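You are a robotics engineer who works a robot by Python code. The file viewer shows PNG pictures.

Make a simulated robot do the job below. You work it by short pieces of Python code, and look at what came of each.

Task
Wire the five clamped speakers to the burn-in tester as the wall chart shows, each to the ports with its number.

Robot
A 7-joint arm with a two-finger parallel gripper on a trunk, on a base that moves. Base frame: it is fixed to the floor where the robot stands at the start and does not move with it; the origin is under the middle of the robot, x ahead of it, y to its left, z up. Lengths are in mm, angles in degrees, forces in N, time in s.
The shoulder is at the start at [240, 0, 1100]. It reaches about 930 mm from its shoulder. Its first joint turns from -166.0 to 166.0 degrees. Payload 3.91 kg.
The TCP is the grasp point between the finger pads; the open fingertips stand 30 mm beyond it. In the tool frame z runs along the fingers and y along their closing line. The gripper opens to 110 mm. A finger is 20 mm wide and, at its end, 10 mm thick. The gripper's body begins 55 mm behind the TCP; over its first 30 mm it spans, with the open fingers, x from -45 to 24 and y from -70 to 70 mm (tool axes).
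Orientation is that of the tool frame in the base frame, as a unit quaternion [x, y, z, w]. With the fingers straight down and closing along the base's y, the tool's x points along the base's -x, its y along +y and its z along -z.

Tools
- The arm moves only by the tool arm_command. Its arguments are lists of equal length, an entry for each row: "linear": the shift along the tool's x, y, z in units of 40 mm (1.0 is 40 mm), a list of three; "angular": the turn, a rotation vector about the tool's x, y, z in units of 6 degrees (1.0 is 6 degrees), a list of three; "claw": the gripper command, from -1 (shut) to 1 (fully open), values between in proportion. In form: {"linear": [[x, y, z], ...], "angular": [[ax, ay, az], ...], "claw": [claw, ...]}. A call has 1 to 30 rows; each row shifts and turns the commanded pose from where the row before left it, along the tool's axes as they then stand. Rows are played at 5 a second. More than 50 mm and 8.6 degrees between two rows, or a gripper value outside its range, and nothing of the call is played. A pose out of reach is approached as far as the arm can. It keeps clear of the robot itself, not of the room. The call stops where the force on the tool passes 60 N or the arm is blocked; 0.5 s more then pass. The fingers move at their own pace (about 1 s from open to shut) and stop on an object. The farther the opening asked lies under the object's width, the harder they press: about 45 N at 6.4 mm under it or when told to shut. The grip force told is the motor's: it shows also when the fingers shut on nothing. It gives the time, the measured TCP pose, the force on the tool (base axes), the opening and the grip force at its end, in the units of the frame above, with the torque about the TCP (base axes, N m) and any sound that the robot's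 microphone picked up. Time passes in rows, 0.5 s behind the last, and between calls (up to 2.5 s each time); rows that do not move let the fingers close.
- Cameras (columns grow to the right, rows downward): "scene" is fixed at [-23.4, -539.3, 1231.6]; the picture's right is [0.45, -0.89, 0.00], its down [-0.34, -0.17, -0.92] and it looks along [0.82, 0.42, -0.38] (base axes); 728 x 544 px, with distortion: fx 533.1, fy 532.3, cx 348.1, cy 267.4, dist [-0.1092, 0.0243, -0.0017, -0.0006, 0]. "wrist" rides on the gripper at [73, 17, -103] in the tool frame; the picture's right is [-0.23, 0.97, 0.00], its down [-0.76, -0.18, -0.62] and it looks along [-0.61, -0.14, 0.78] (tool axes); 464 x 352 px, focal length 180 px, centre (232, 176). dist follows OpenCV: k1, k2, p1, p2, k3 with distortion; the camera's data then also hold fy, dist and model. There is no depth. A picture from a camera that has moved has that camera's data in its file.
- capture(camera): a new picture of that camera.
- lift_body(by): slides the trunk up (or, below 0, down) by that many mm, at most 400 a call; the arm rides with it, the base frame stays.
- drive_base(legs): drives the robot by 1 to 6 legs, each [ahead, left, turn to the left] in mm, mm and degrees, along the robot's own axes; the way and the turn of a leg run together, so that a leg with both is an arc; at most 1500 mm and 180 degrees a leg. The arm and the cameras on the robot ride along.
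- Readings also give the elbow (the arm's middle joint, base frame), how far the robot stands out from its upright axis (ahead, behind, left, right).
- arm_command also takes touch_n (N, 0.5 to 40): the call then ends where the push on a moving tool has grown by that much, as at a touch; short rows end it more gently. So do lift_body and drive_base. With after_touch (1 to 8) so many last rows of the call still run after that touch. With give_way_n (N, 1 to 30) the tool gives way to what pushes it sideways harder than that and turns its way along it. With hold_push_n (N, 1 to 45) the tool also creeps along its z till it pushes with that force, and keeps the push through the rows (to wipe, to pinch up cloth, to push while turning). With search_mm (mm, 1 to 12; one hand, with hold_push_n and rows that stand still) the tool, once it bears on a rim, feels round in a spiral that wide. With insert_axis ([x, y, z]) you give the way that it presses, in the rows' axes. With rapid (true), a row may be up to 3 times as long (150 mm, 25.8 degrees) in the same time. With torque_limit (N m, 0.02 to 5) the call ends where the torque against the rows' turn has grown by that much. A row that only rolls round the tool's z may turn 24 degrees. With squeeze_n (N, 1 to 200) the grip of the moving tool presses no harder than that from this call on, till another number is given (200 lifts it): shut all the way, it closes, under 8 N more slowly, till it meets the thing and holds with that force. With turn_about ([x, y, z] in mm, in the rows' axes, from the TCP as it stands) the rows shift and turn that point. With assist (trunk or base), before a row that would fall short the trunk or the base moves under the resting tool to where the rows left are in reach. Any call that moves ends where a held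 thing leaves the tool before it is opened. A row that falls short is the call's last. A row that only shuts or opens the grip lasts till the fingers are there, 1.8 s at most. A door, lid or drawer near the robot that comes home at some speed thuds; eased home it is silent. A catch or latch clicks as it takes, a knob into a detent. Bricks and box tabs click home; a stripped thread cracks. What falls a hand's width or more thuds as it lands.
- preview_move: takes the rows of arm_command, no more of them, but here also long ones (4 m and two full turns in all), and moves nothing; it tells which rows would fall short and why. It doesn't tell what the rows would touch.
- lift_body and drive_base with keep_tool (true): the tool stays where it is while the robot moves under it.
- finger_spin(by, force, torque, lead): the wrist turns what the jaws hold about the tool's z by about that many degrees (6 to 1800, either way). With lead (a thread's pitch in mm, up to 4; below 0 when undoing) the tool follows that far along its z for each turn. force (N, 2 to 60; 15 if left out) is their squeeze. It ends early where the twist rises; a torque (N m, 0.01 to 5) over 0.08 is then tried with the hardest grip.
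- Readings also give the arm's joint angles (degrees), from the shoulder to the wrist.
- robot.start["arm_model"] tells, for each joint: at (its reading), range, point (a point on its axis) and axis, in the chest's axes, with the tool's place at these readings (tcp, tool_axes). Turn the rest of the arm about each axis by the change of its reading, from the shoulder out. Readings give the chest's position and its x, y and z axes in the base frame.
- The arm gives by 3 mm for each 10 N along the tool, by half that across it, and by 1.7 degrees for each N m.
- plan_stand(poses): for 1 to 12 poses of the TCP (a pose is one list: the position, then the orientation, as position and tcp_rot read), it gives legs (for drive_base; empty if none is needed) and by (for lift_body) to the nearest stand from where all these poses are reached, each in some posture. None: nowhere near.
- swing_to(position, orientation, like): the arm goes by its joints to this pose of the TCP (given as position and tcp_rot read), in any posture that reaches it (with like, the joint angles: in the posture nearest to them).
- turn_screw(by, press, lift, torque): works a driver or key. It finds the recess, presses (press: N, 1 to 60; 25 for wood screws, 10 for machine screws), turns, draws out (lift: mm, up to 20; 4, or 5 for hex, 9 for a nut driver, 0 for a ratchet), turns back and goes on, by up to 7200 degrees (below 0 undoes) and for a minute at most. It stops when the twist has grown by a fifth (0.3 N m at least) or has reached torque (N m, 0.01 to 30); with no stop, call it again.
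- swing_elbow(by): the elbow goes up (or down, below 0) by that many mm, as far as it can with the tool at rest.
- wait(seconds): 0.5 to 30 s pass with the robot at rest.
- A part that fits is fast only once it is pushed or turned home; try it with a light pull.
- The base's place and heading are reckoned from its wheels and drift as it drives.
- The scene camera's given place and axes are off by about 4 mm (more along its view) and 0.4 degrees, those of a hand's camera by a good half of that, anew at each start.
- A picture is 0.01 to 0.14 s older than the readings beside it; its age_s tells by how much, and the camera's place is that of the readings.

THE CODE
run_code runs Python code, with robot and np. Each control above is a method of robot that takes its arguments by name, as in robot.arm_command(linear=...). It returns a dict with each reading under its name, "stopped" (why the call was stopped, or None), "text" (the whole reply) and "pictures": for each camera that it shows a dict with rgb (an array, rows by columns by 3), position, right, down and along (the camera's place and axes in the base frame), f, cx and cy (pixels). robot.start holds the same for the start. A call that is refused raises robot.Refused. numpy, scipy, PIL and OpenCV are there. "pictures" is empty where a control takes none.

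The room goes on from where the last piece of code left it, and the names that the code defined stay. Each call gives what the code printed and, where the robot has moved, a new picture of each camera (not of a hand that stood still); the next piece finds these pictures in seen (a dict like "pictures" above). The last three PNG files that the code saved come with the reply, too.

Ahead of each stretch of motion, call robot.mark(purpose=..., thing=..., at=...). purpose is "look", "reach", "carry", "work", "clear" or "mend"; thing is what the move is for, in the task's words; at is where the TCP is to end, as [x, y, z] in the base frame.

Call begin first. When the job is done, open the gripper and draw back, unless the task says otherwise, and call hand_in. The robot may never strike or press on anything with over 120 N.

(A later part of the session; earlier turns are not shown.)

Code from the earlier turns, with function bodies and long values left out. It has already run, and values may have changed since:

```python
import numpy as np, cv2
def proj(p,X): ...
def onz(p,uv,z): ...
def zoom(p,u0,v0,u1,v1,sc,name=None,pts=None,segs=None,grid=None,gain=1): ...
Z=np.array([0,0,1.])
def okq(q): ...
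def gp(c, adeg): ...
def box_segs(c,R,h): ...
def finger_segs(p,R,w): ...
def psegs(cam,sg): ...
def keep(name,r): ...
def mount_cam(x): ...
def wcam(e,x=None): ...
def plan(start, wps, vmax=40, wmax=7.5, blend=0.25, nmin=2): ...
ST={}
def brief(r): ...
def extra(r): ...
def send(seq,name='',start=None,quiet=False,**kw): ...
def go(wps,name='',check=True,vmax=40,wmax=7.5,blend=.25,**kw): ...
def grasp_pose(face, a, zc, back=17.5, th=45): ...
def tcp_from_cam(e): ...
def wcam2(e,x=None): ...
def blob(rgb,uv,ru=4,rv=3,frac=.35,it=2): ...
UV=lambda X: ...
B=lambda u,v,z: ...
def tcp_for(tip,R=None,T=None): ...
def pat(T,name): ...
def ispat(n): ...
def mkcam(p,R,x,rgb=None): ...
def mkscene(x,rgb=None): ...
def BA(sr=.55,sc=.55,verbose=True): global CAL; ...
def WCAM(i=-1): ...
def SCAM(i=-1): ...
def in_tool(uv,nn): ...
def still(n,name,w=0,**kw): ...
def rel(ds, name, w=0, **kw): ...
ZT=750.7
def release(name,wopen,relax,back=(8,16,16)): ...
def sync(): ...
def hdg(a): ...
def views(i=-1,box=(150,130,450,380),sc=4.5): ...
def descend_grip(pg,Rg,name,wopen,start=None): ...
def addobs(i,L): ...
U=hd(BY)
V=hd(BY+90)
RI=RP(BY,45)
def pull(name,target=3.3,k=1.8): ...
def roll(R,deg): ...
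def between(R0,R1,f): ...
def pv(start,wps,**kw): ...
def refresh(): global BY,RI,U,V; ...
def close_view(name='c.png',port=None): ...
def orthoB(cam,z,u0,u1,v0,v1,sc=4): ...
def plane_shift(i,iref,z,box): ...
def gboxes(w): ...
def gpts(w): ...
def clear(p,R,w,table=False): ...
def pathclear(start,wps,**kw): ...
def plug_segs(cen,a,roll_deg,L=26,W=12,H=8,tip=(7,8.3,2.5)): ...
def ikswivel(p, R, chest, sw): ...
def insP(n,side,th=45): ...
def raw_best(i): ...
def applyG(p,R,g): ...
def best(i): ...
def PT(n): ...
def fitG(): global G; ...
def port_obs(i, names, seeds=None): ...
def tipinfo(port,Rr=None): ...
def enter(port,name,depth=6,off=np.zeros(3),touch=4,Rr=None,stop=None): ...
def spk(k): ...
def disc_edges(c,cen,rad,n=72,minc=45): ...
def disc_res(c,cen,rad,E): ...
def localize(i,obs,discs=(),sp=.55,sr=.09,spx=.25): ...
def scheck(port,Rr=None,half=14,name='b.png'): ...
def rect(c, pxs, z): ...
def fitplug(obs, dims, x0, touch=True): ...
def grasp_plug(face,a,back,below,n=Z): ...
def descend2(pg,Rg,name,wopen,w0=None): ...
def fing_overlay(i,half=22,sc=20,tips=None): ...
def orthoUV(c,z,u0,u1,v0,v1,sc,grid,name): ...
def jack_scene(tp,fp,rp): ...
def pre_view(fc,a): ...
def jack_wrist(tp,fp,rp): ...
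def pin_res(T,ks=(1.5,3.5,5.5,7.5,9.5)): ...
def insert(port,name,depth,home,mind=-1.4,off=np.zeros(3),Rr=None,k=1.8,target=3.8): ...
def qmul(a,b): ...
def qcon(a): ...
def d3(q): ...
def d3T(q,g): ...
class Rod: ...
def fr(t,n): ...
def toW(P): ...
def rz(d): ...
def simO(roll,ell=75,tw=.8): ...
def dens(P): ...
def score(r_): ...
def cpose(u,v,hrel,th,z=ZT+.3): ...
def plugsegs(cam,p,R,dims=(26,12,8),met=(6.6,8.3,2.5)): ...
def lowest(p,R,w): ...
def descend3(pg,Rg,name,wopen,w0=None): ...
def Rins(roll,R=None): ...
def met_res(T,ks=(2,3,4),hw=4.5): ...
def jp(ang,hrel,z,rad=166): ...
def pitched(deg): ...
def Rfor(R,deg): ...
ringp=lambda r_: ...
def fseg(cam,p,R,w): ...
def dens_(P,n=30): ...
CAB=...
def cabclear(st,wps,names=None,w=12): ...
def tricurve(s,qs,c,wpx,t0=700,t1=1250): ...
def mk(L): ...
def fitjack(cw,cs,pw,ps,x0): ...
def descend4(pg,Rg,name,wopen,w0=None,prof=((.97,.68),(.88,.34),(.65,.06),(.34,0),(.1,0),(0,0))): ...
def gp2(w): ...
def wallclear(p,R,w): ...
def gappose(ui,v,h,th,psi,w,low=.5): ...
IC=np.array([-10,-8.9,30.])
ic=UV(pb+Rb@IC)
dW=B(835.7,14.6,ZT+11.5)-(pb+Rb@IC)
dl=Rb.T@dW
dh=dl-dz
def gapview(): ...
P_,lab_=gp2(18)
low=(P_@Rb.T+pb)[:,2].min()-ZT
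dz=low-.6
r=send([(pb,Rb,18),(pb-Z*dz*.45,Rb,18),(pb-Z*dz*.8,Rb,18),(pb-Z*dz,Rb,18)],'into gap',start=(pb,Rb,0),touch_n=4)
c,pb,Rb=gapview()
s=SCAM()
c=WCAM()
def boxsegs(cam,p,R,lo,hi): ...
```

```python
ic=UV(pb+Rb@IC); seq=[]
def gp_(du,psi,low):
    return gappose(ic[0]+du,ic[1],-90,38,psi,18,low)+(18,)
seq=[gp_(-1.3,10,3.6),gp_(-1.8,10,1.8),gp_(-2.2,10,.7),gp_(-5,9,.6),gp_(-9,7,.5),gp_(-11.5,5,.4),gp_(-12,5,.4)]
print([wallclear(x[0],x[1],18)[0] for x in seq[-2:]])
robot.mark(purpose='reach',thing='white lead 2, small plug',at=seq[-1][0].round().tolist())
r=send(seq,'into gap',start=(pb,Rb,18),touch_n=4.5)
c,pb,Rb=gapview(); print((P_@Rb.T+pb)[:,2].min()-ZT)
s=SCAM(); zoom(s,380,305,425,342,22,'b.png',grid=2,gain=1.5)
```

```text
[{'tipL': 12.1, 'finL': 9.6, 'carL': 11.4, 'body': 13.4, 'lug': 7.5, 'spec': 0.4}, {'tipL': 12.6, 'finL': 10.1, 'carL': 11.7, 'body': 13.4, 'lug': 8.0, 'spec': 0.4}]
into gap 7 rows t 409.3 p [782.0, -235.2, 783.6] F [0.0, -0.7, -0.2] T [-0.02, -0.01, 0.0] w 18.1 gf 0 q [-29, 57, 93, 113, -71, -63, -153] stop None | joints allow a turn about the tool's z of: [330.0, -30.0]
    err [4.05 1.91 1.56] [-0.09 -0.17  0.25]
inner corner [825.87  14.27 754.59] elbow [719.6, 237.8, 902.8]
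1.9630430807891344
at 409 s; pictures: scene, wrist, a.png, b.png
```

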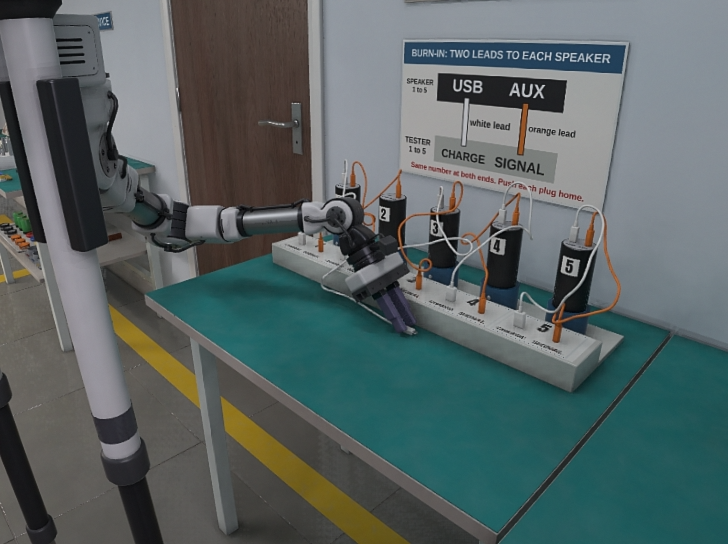

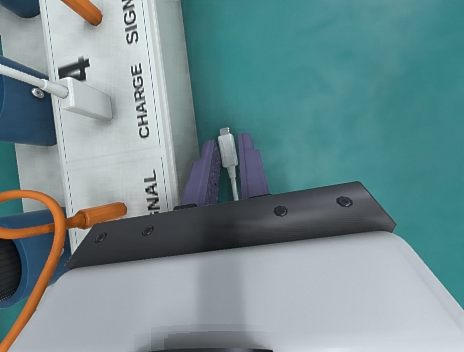

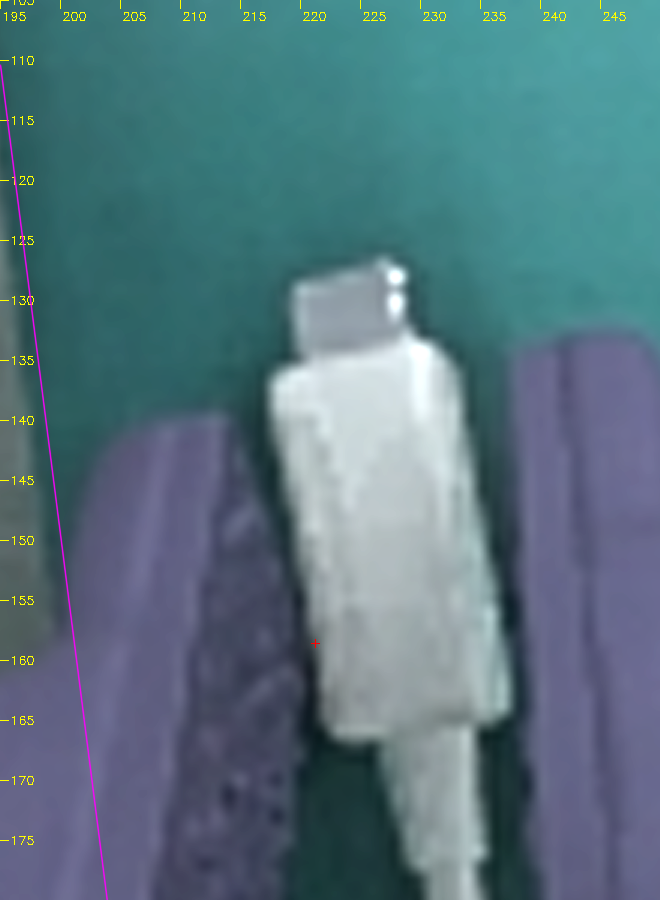

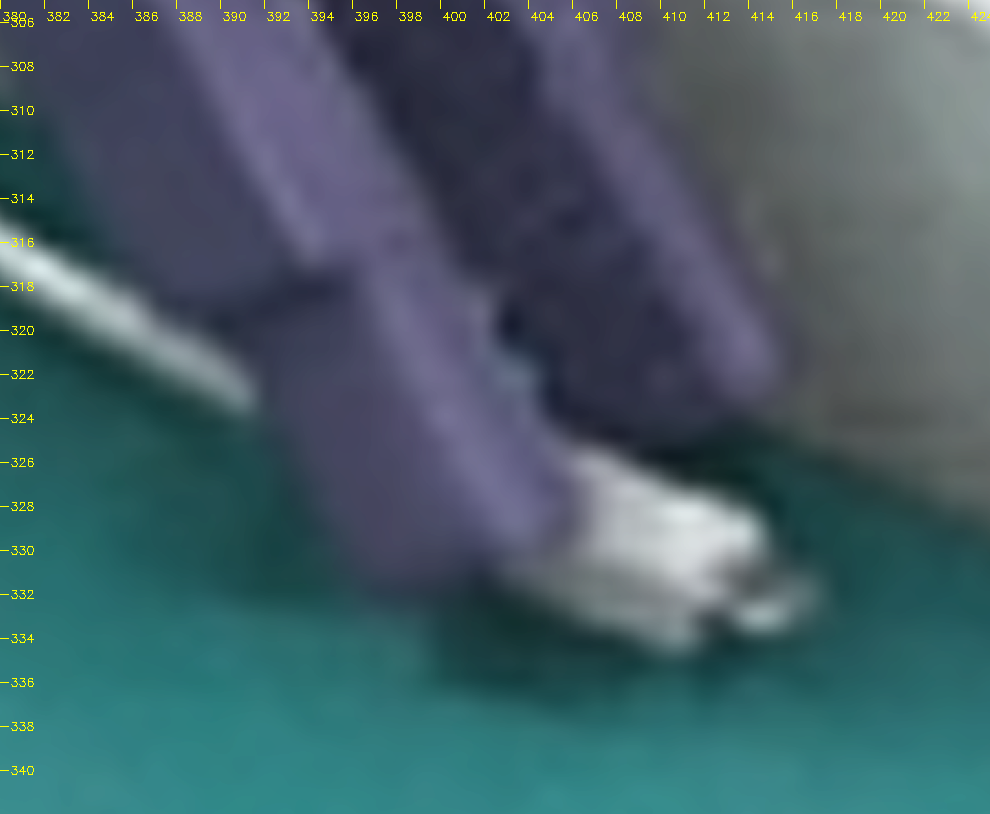

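```python
fc,a=rect(c,[(217.4,135.8),(230.0,132.8),(235.0,164.6),(221.8,166.8)],ZT+8)
cn_=pb+Rb@np.array([-10,0,30.]); back=(fc-cn_)@a; lat=(fc-a*back-cn_)@Rb[:,1]; print('back',back,'lat',lat,'hand hdg',hdg(np.cross(Rb[:,1],Z)),hdg(a))
p1=pb-Z*1.4+a*(back-19.3)*.8-U*1.0
r=send([(p1,Rb,18),(p1,Rb,0),(p1,Rb,0)],'grip UC2',start=(pb,Rb,18))
close_view('a.png'); pb,Rb=best(-1); print((gp2(12)[0]@Rb.T+pb)[:,2].min()-ZT)
s=SCAM(); zoom(s,380,305,425,342,22,'b.png',grid=2,gain=1.5)
```

```text
rect face [ 774.93 -268.08  758.7 ] hdg -107.4 len 27.1 wid 11.3 11.7
back 18.79711056230349 lat -2.849955518752769 hand hdg 74.47507285782996 -107.3830672427966
grip UC2 3 rows t 410.5 p [781.1, -234.6, 783.1] F [-0.3, -0.5, -0.3] T [0.0, -0.02, -0.05] w 11.8 gf 45 q [-30, 57, 93, 113, -71, -63, -153] stop None | mean force: [-0.5, 0.06, 0.27] | joints allow a turn about the tool's z of: [330.0, -30.0]
    err [2.82 2.7  0.85] [-0.01 -0.02  0.16]
1.98213218688727
at 411 s; pictures: scene, wrist, a.png, b.png
```

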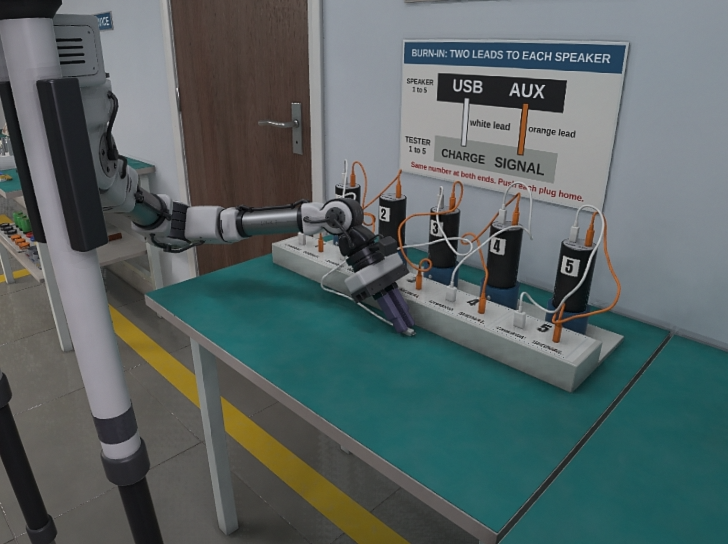

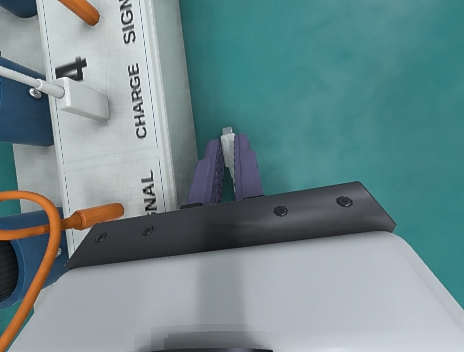

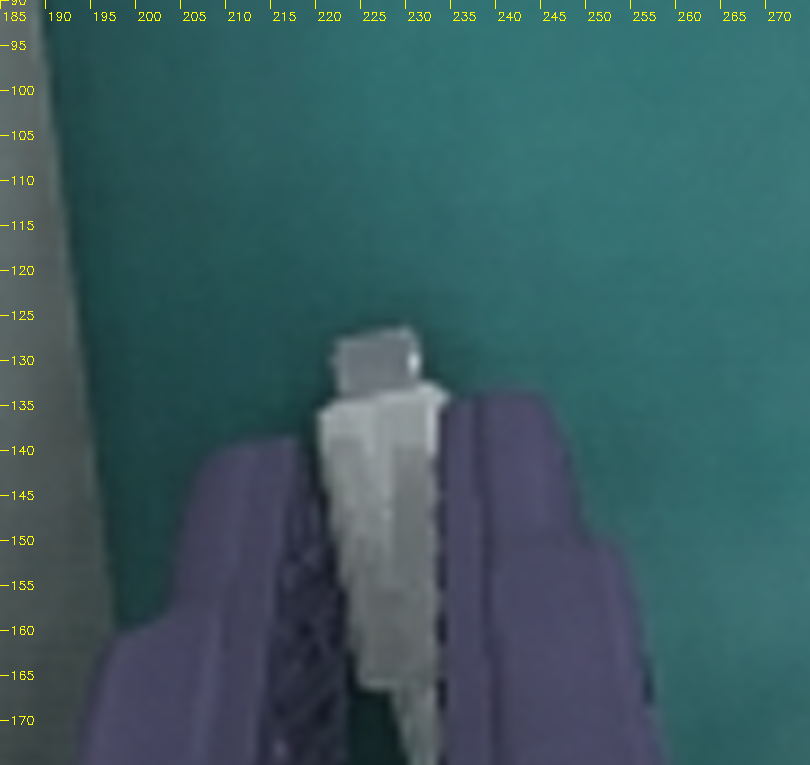

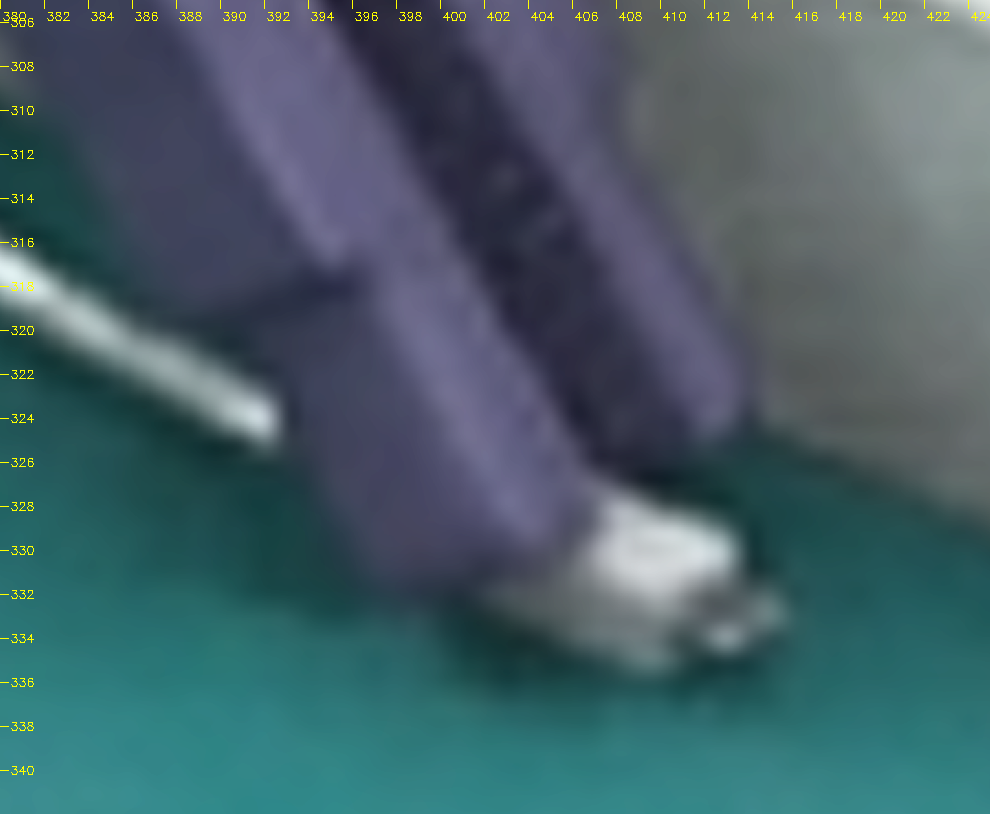

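```python
c=WCAM(); s=SCAM()
ob=[(c,(0,6,4),(220.3,135.5)),(c,(0,-6,4),(233.3,132.4)),(c,(-26,6,4),(224.8,166.3)),(c,(6.6,0,1.25),(226.3,127.0)),
    (s,(0,6,4),(413.6,330.0)),(s,(0,-6,4),(410.0,332.2)),(s,(0,-6,-4),(410.2,335.7))]
pp,Rp=fitplug(ob,(26,12,8),np.r_[fc-Z*4,-106,0,3],touch=True)
AT,NT=pitched(-7); print(AT,NT)
pt=Rb.T@(pp-pb); print('face a,n',pt@AT,pt@NT,'corner a,n',np.array([-10,0,30.])@AT,np.array([-10,0,30.])@NT,'front corner',np.array([10,0,30.])@AT,'axis',Rb.T@Rp[:,0])
n_ax=pt@NT
TIP=in_tool((226.3,127.0),n_ax+1.25)-1.25*NT; print(TIP,TIP@AT)
R2=Rfor(RI,-7); print(R2@AT)
port=PT('UC2'); sync(); pb,Rb=best(-1); t0=pb+Rb@TIP; print(UV(t0))
wps=[(tcp_for(t0+Z*25-U*10,Rb),Rb,0)]
for (u,v,z),f in (((785,55,838),.22),((812,150,930),.64),((925,200,970),.96),((1004,227,950),1)):
    R=between(Rb,R2,f); wps.append((tcp_for(B(u,v,z),R),R,0))
wps.append((tcp_for(port+Z*12,R2),R2,0))
CAB['O2']=[(1033,223,965),(1024,234,947),(1013,242,934),(1003,248,923),(988,261,906),(977,274,892),(950,225,895),(925,195,875),(895,185,850)]
print(pathclear((pb,Rb,0),wps),pv((pb,Rb,0),wps),cabclear((pb,Rb,0),wps))
print([min(wallclear(x[0],x[1],12)[0].values()) for x in plan((pb,Rb,0),wps)][:6], clear(tcp_for(port-Z*6.6,R2),R2,12))
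```

```text
plug face [ 770.1  -266.83  755.07] hdg -106.6 pitch(tip down) -0.2 roll -2.9 sd [0.34 0.33 1.14 0.93 2.5  4.03] cost 3.7
   res [-0.3  0.1  0.1  0.1  0.1 -0.8  0.   0.1  0.3 -0.2 -0.1 -0.2 -0.6  0.3  0.4  0.2 -0. ]
[0.79 0.   0.62] [ 0.62  0.   -0.79]
face a,n 29.521958299774916 -28.470385524088943 corner a,n 10.589736723702527 -29.796937361458234 front corner 26.349951795836965 axis [0.79 0.02 0.61]
[10.99  0.91 44.72] 36.19137808718518
[-0.  0. -1.]
[815.38 -12.54 755.09]
(21, 19, (4.5, 'AX2', np.str_('tipL'))) (21, 'every row is in reach') {'O2': (12.4, 20, 'tipL'), 'W2': (41.2, 0, 'body'), 'O3': (19.6, 0, 'body')}
[17.0, 28.8, 35.2, 48.8, 64.9, 76.1] (3.0, 'spk2', np.str_('tipL'))
at 411 s; pictures: scene, wrist
```

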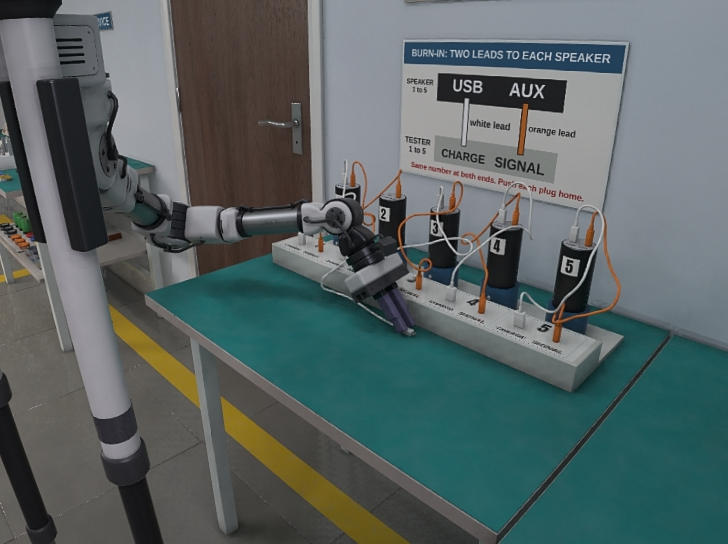

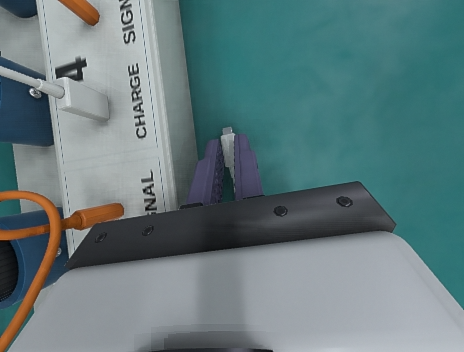

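```python
wps=[(tcp_for(t0+Z*25-U*10,Rb),Rb,0)]
for (u,v,z),f in (((785,55,838),.22),((812,150,930),.64),((915,205,968),.96),((988,232,952),1)):
    R=between(Rb,R2,f); wps.append((tcp_for(B(u,v,z),R),R,0))
wps.append((tcp_for(port+Z*11,R2),R2,0))
pc=pathclear((pb,Rb,0),wps); pr_=pv((pb,Rb,0),wps); print(pc,pr_)
if 'every row' in pr_[1] and pc[2][0]>4.4:
    robot.mark(purpose='carry',thing='white lead 2, small plug to speaker 2 USB',at=tcp_for(port-Z*6.6,R2).round().tolist())
    r=go(wps,'carry UC2')
    tipinfo(port,R2); close_view('a.png',port); scheck(port,R2,half=20)
    s=SCAM(); zoom(s,280,130,480,340,5,'c.png',grid=10,gain=1.2)
```

```text
(22, 21, (4.6, 'AX2', np.str_('tipL'))) (22, 'every row is in reach')
carry UC2 22 rows t 415.3 p [1014.4, -92.6, 971.2] F [0.0, -0.5, 0.8] T [0.0, 0.01, 0.0] w 11.7 gf 45 q [-35, 98, 95, 114, -44, -62, -77] stop None | joints allow a turn about the tool's z of: [270.0, -260.0]
    err [ 4.21  6.61 -0.79] [0.2  0.08 0.48]
   tip-port [ 1.34  2.48 10.68] rot [0.1  0.06 0.23]
   scene tip [388.65 189.81] port [388.97 194.84] per U,V,Z [[0.3, -0.08], [-0.34, -0.08], [0.01, -0.44]]
at 415 s; pictures: scene, wrist, a.png, b.png, c.png
```

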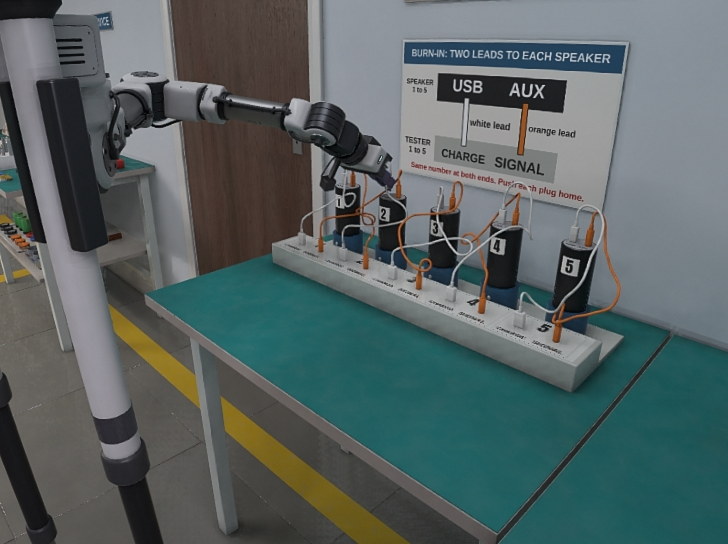

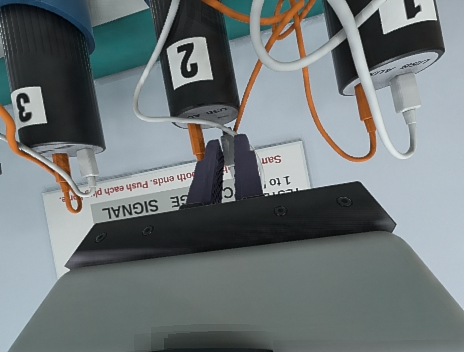

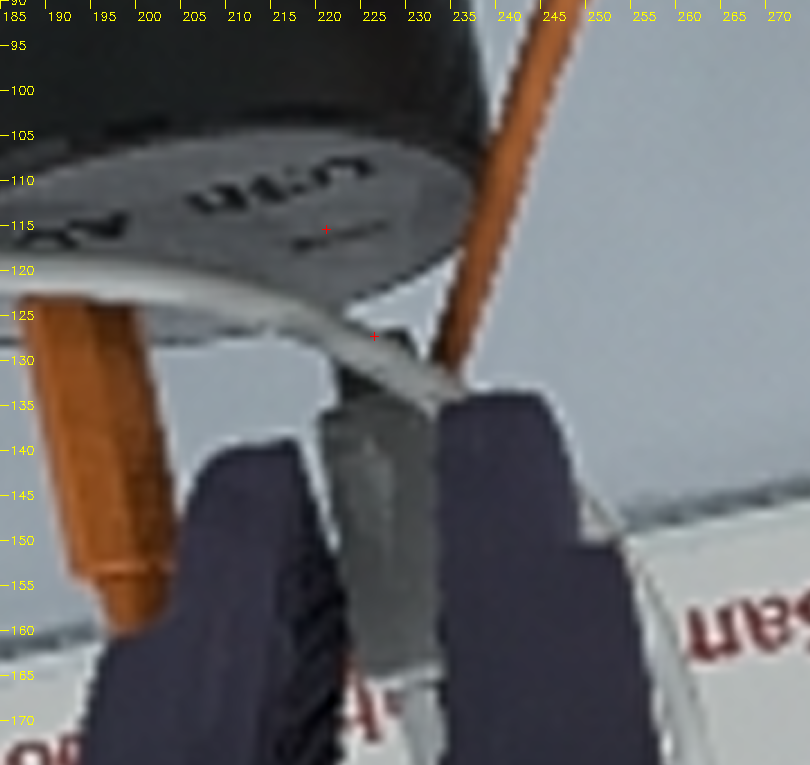

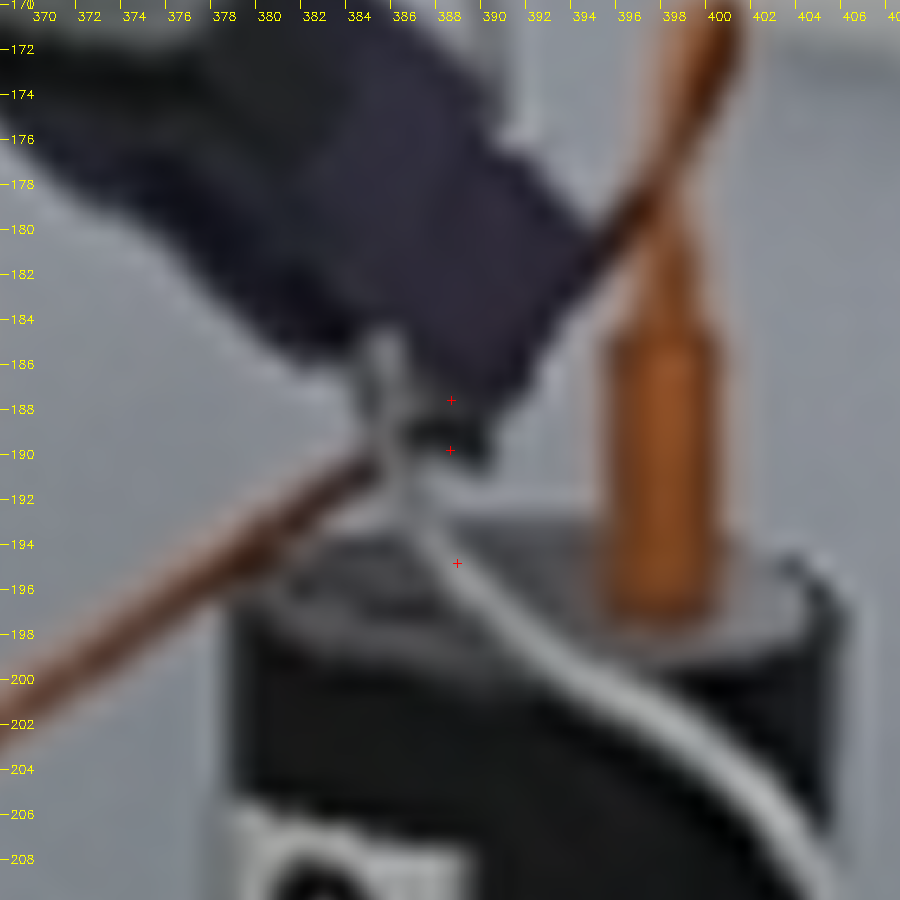

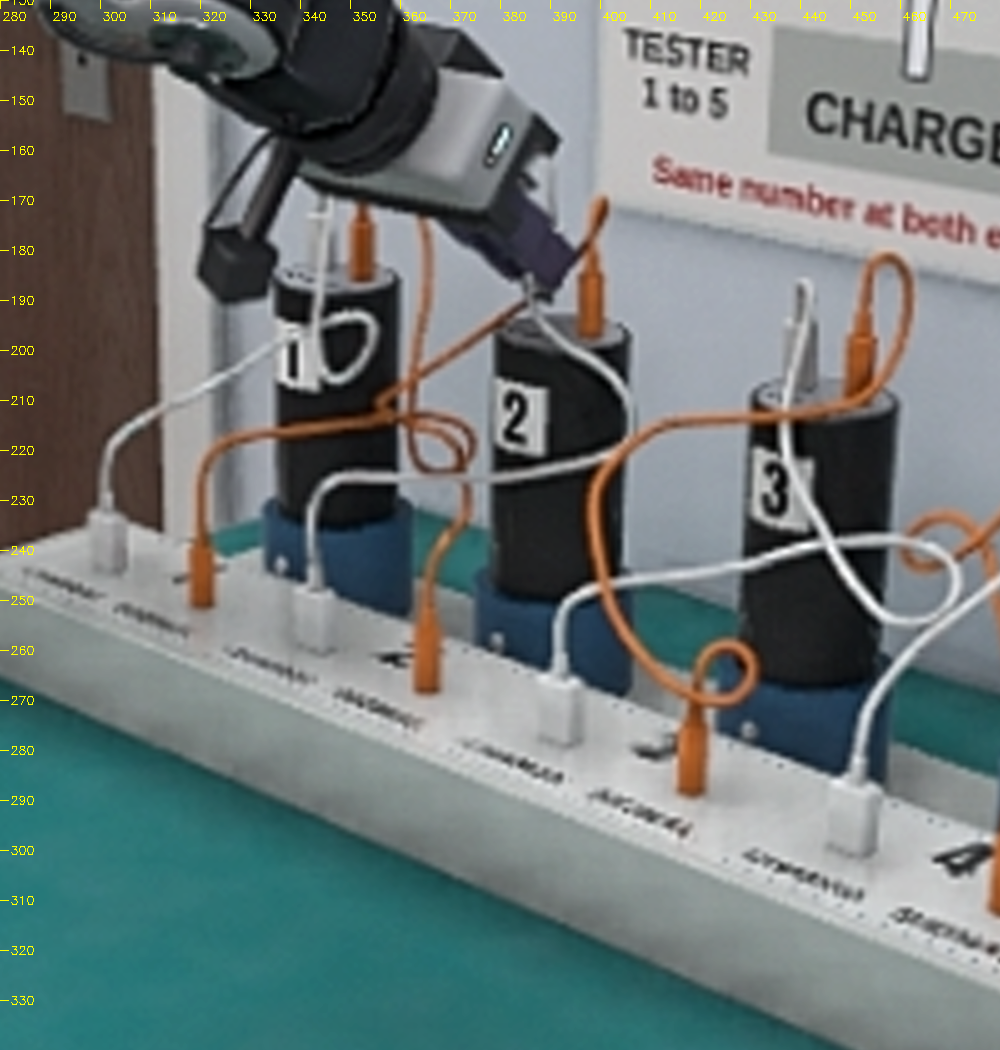

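```python
c=WCAM(); s=SCAM()
zoom(c,125,85,275,190,7,'a.png',grid=10,gain=1.5)
o=tricurve(s,[(385.7,186),(385.9,189),(386.5,192),(389,195.2),(393,199),(399,202.5),(404,208)],c,[(244,138),(236,134),(230,131),(224,127),(217,123.5),(205,121),(190,120),(170,119),(150,119),(140,116),(136,106)],900,1400)
obs=port_obs(-1,['UC2']); print(obs)
localize(-1,[('UC2',np.array([222.6,116.2]))],discs=(2,)); d=tipinfo(port,R2); pb,Rb=best(-1)
print('finger corners',[UV(pb+Rb@np.array([x,y,30.])).round(1) for x in(10,-10) for y in (6,15)])
print(met_res(TIP,ks=(1,2)))
```

```text
(385.7, 186) [1016.  240.  943.] 0.1 [236. 134.]
(385.9, 189) [1010.  234.  939.] 0.2 [227. 128.]
(386.5, 192) [1004.  227.  934.] 0.3 [216. 123.]
(389, 195.2) [998. 214. 931.] 0.1 [197. 120.]
(393, 199) [989. 195. 928.] 0.2 [167. 119.]
(399, 202.5) [990. 179. 923.] 0.1 [147. 118.]
(404, 208) [995. 169. 912.] 0.2 [137. 109.]
[('UC2', array([214.01, 111.17]))]
   loc [-0.23 -0.97 -0.48] [-0.    0.02 -0.01] UC2(-0.1,-0.4) {2: 12} cost 3.8
   tip-port [ 1.1   1.5  10.19] rot [0.09 0.08 0.23]
finger corners [array([1007.3,  237.3,  944.9]), array([1007.2,  246.3,  944.9]), array([1019.6,  237.3,  960.6]), array([1019.6,  246.3,  960.6])]
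[[-0.54, -0.65], [81.73, 92.16]]
at 415 s; pictures: a.png
```

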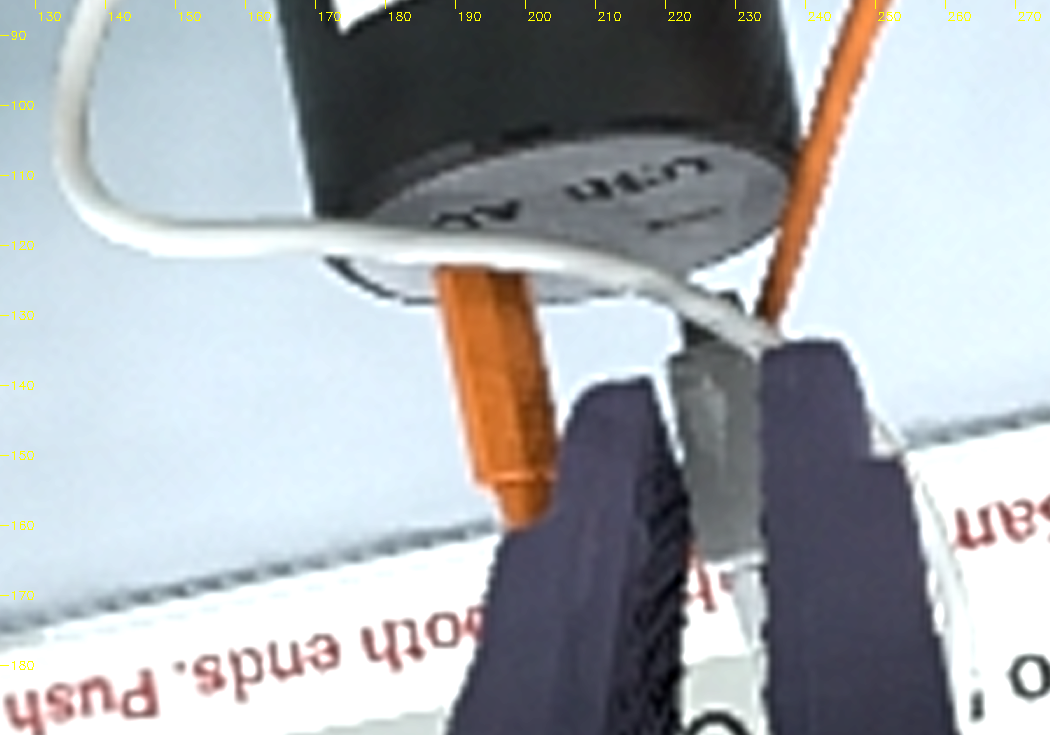

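```python
robot.mark(purpose='work',thing='white lead 2, small plug into speaker 2 USB',at=tcp_for(port-Z*6.6,R2).round().tolist())
d=enter(port,'lower UC2',6,off=(U*d[0]+V*d[1])*.25,touch=5,Rr=R2,stop=1.7)
close_view('a.png',port); scheck(port,R2,half=14)
```

```text
lower UC2 4 rows t 416.9 p [1013.6, -94.8, 962.6] F [0.0, 0.1, 0.2] T [0.0, 0.03, -0.04] w 11.7 gf 45 q [-35, 97, 96, 115, -43, -61, -77] stop stopped in row 4: the force on the tool changed by as much as was asked; the commanded pose now lies on the row's line, as far along as the tool got | joints allow a turn about the tool's z of: [270.0, -260.0] | stopped in row 4: the force on the tool changed by as much as was asked; the commanded pose now lies on the row's line, as far along as the tool got
    err [ 3.03  4.14 -0.19] [0.13 0.04 0.06]
   tip-port [1.01 0.45 1.73] rot [ 0.09  0.07 -0.21]
   scene tip [389.14 193.96] port [388.97 194.84] per U,V,Z [[0.3, -0.08], [-0.34, -0.08], [0.01, -0.44]]
at 417 s; pictures: scene, wrist, a.png, b.png
```

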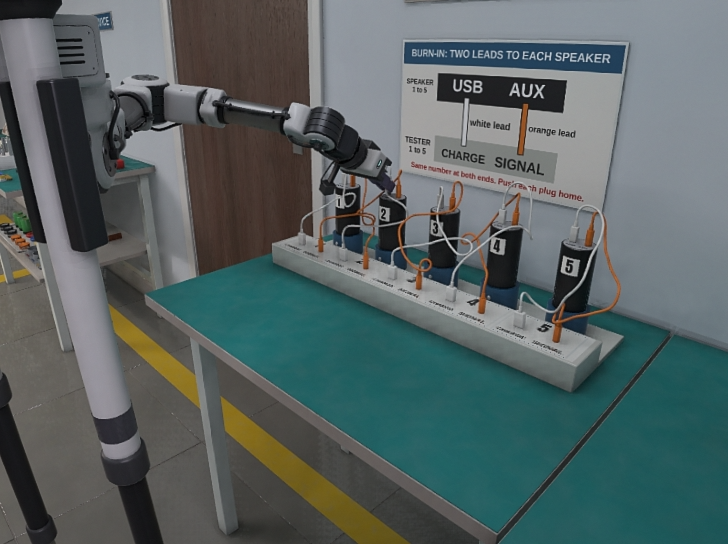

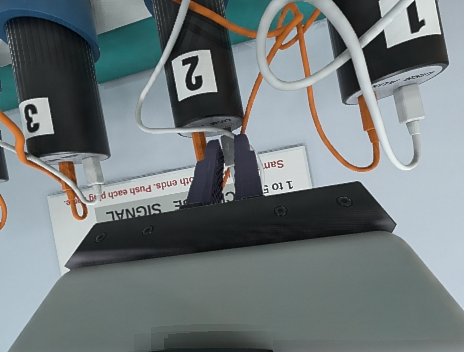

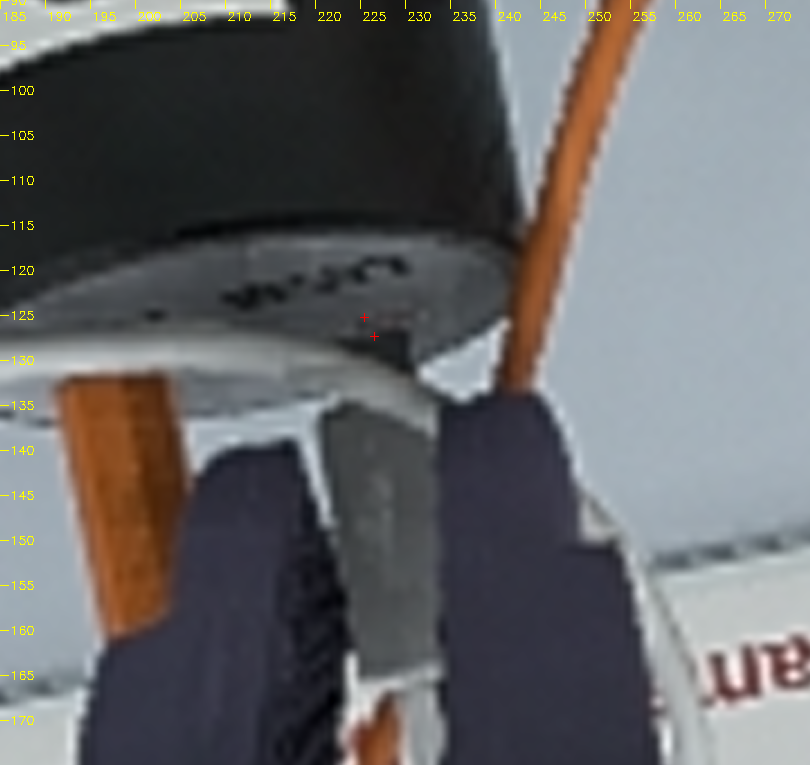

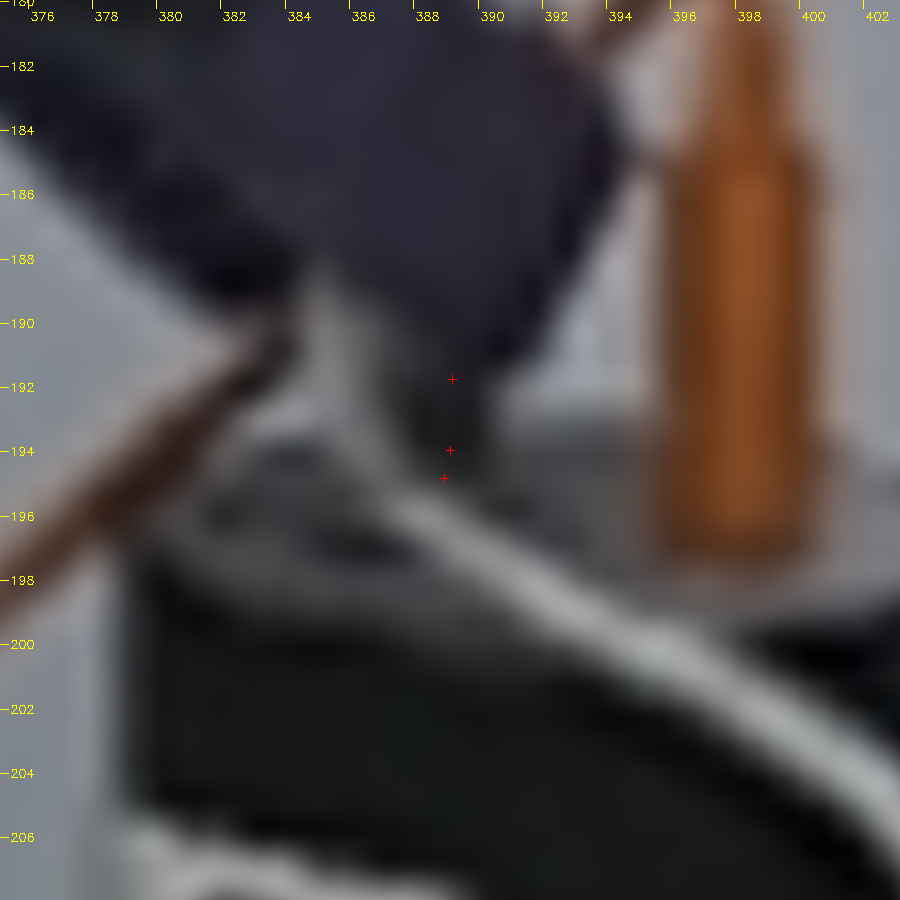

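```python
c=WCAM(); s=SCAM()
localize(-1,[],discs=(2,)); d=tipinfo(port,R2); pb,Rb=best(-1); c=WCAM()
pc_=proj(c,np.array([port+U*du_+V*dv_ for du_,dv_ in((1.6,4.5),(1.6,-4.5),(-1.6,-4.5),(-1.6,4.5))]))
Rp_=Rb@np.c_[AT,np.cross(NT,AT),NT]; pf=pb+Rb@(TIP-6.6*AT)
zoom(c,208,112,248,144,24,'a.png',grid=2,gain=2.2)
zoom(c,208,112,248,144,24,'b.png',grid=2,segs=plugsegs(c,pf,Rp_)[:24]+[(pc_[i],pc_[(i+1)%4]) for i in range(4)],gain=2.2)
zoom(s,378,182,400,202,40,'c.png',grid=2,segs=plugsegs(s,pf,Rp_)[:24],pts=proj(s,np.array([port])),gain=2)
print(met_res(TIP,ks=(1,2,3)))
```

```text
loc [-0.29 -0.72 -0.1 ] [-0.02  0.03 -0.01]  {2: 13} cost 10.0
   tip-port [ 0.71 -0.29  1.61] rot [ 0.07  0.1  -0.22]
[[-0.16, -0.48, -0.6], [53.98, 74.0, 87.43]]
at 417 s; pictures: a.png, b.png, c.png
```

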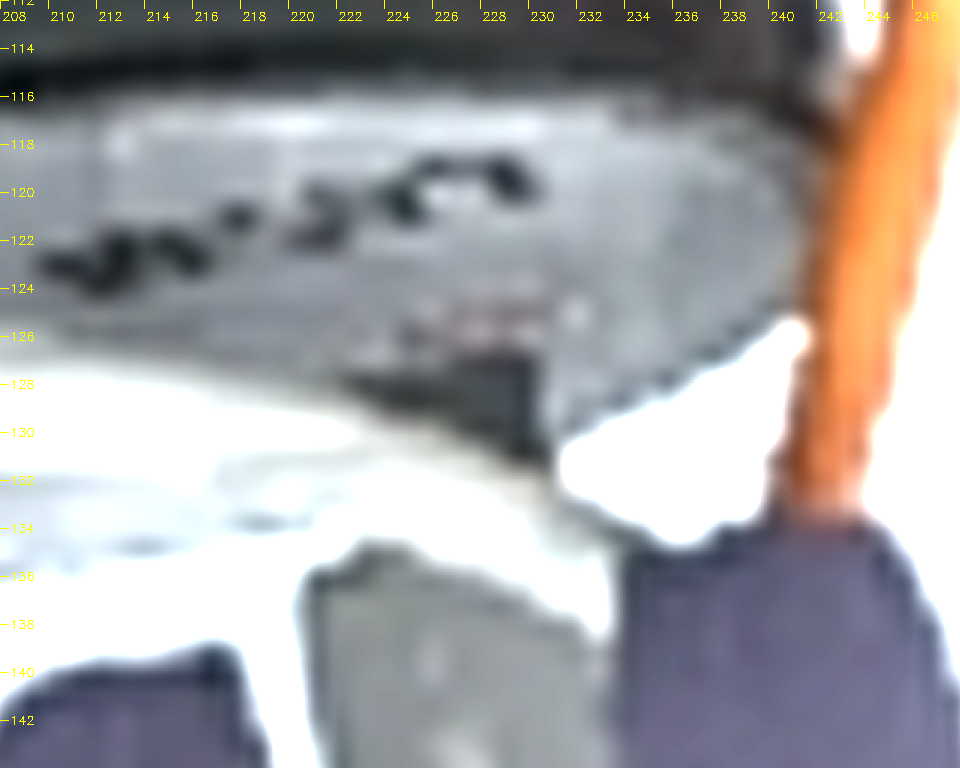

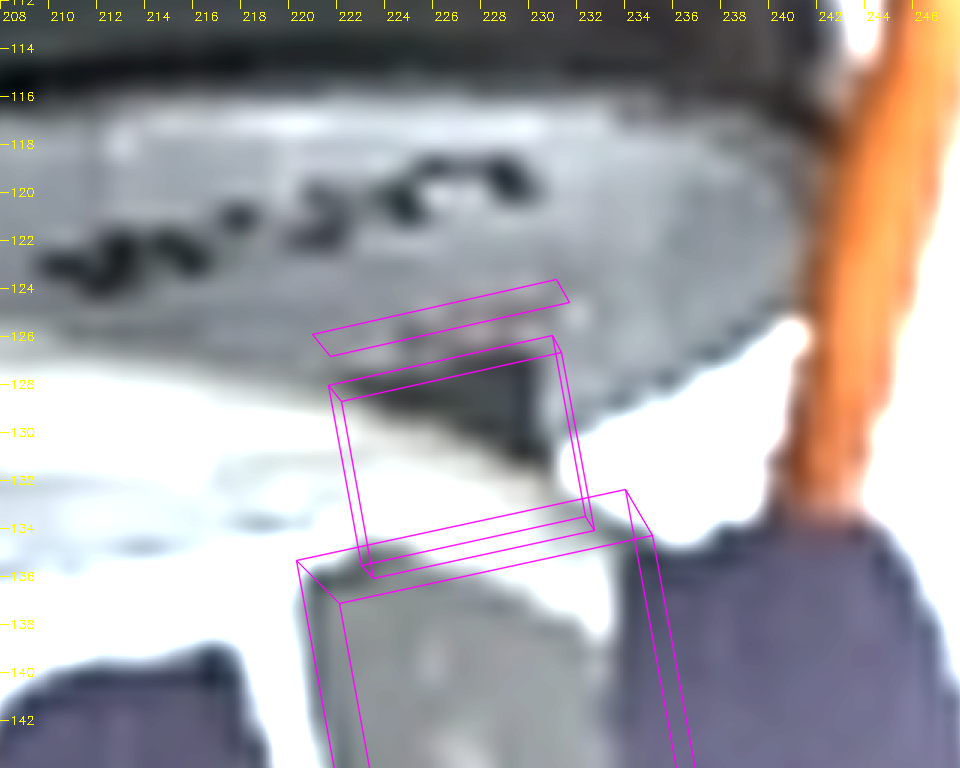

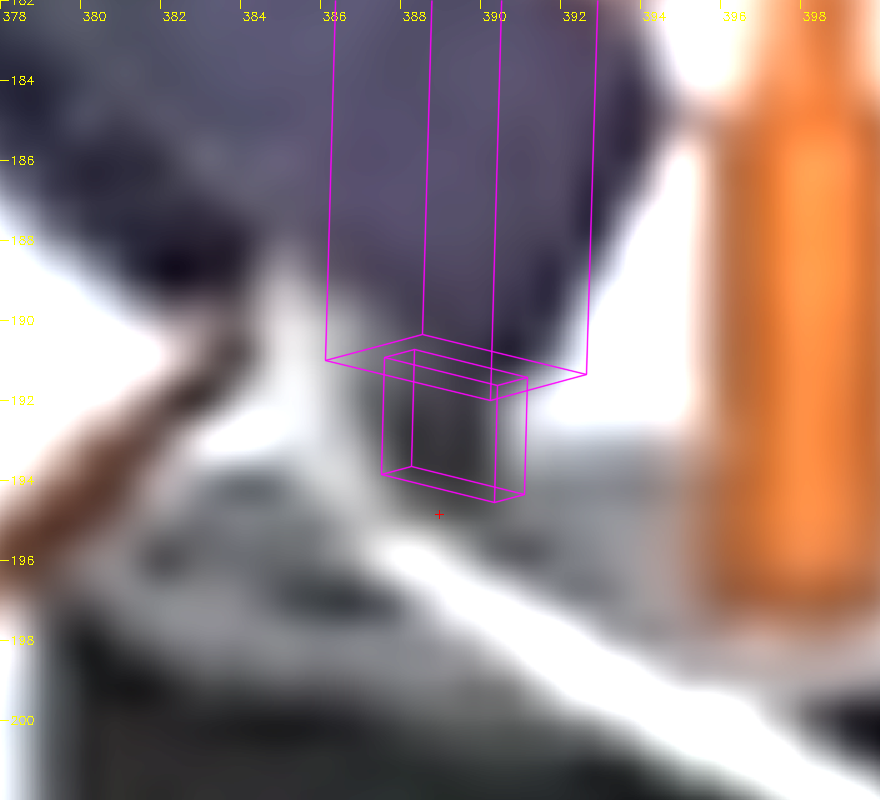

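```python
TIP=in_tool((226.1,127.1),n_ax+.8+1.25)-1.25*NT; d=tipinfo(port,R2)
d=enter(port,'enter UC2',5.5,off=V*0.0,touch=6,Rr=R2)
localize(-1,[],discs=(2,)); d=tipinfo(port,R2); pb,Rb=best(-1); c=WCAM(); s=SCAM()
pc_=proj(c,np.array([port+U*du_+V*dv_ for du_,dv_ in((1.6,4.5),(1.6,-4.5),(-1.6,-4.5),(-1.6,4.5))]))
Rp_=Rb@np.c_[AT,np.cross(NT,AT),NT]; pf=pb+Rb@(TIP-6.6*AT)
zoom(c,200,108,256,172,14,'a.png',grid=4,gain=1.8)
zoom(c,208,112,248,144,24,'b.png',grid=2,segs=plugsegs(c,pf,Rp_)[:24]+[(pc_[i],pc_[(i+1)%4]) for i in range(4)],gain=1.8)
zoom(s,378,182,400,202,40,'c.png',grid=2,segs=plugsegs(s,pf,Rp_)[:24],pts=proj(s,np.array([port])),gain=2)
```

```text
tip-port [-0.09 -0.38  1.88] rot [ 0.07  0.1  -0.22]
enter UC2 4 rows t 418.3 p [1012.8, -93.9, 960.6] F [-0.5, -0.2, 0.4] T [-0.02, 0.0, 0.03] w 11.7 gf 45 q [-35, 96, 96, 115, -42, -62, -78] stop stopped in row 4: the force on the tool changed by as much as was asked; the commanded pose now lies on the row's line, as far along as the tool got | joints allow a turn about the tool's z of: [270.0, -270.0] | stopped in row 4: the force on the tool changed by as much as was asked; the commanded pose now lies on the row's line, as far along as the tool got
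    err [1.83 5.48 4.53] [-0.22 -0.52  0.32]
   tip-port [-0.88 -0.01 -0.46] rot [-0.17 -0.45  0.12]
   loc [ 0.23  0.62 -0.27] [0.01 0.01 0.01]  {2: 11} cost 11.4
   tip-port [-0.66  0.62 -0.74] rot [-0.16 -0.44  0.13]
at 418 s; pictures: scene, wrist, a.png, b.png, c.png
```

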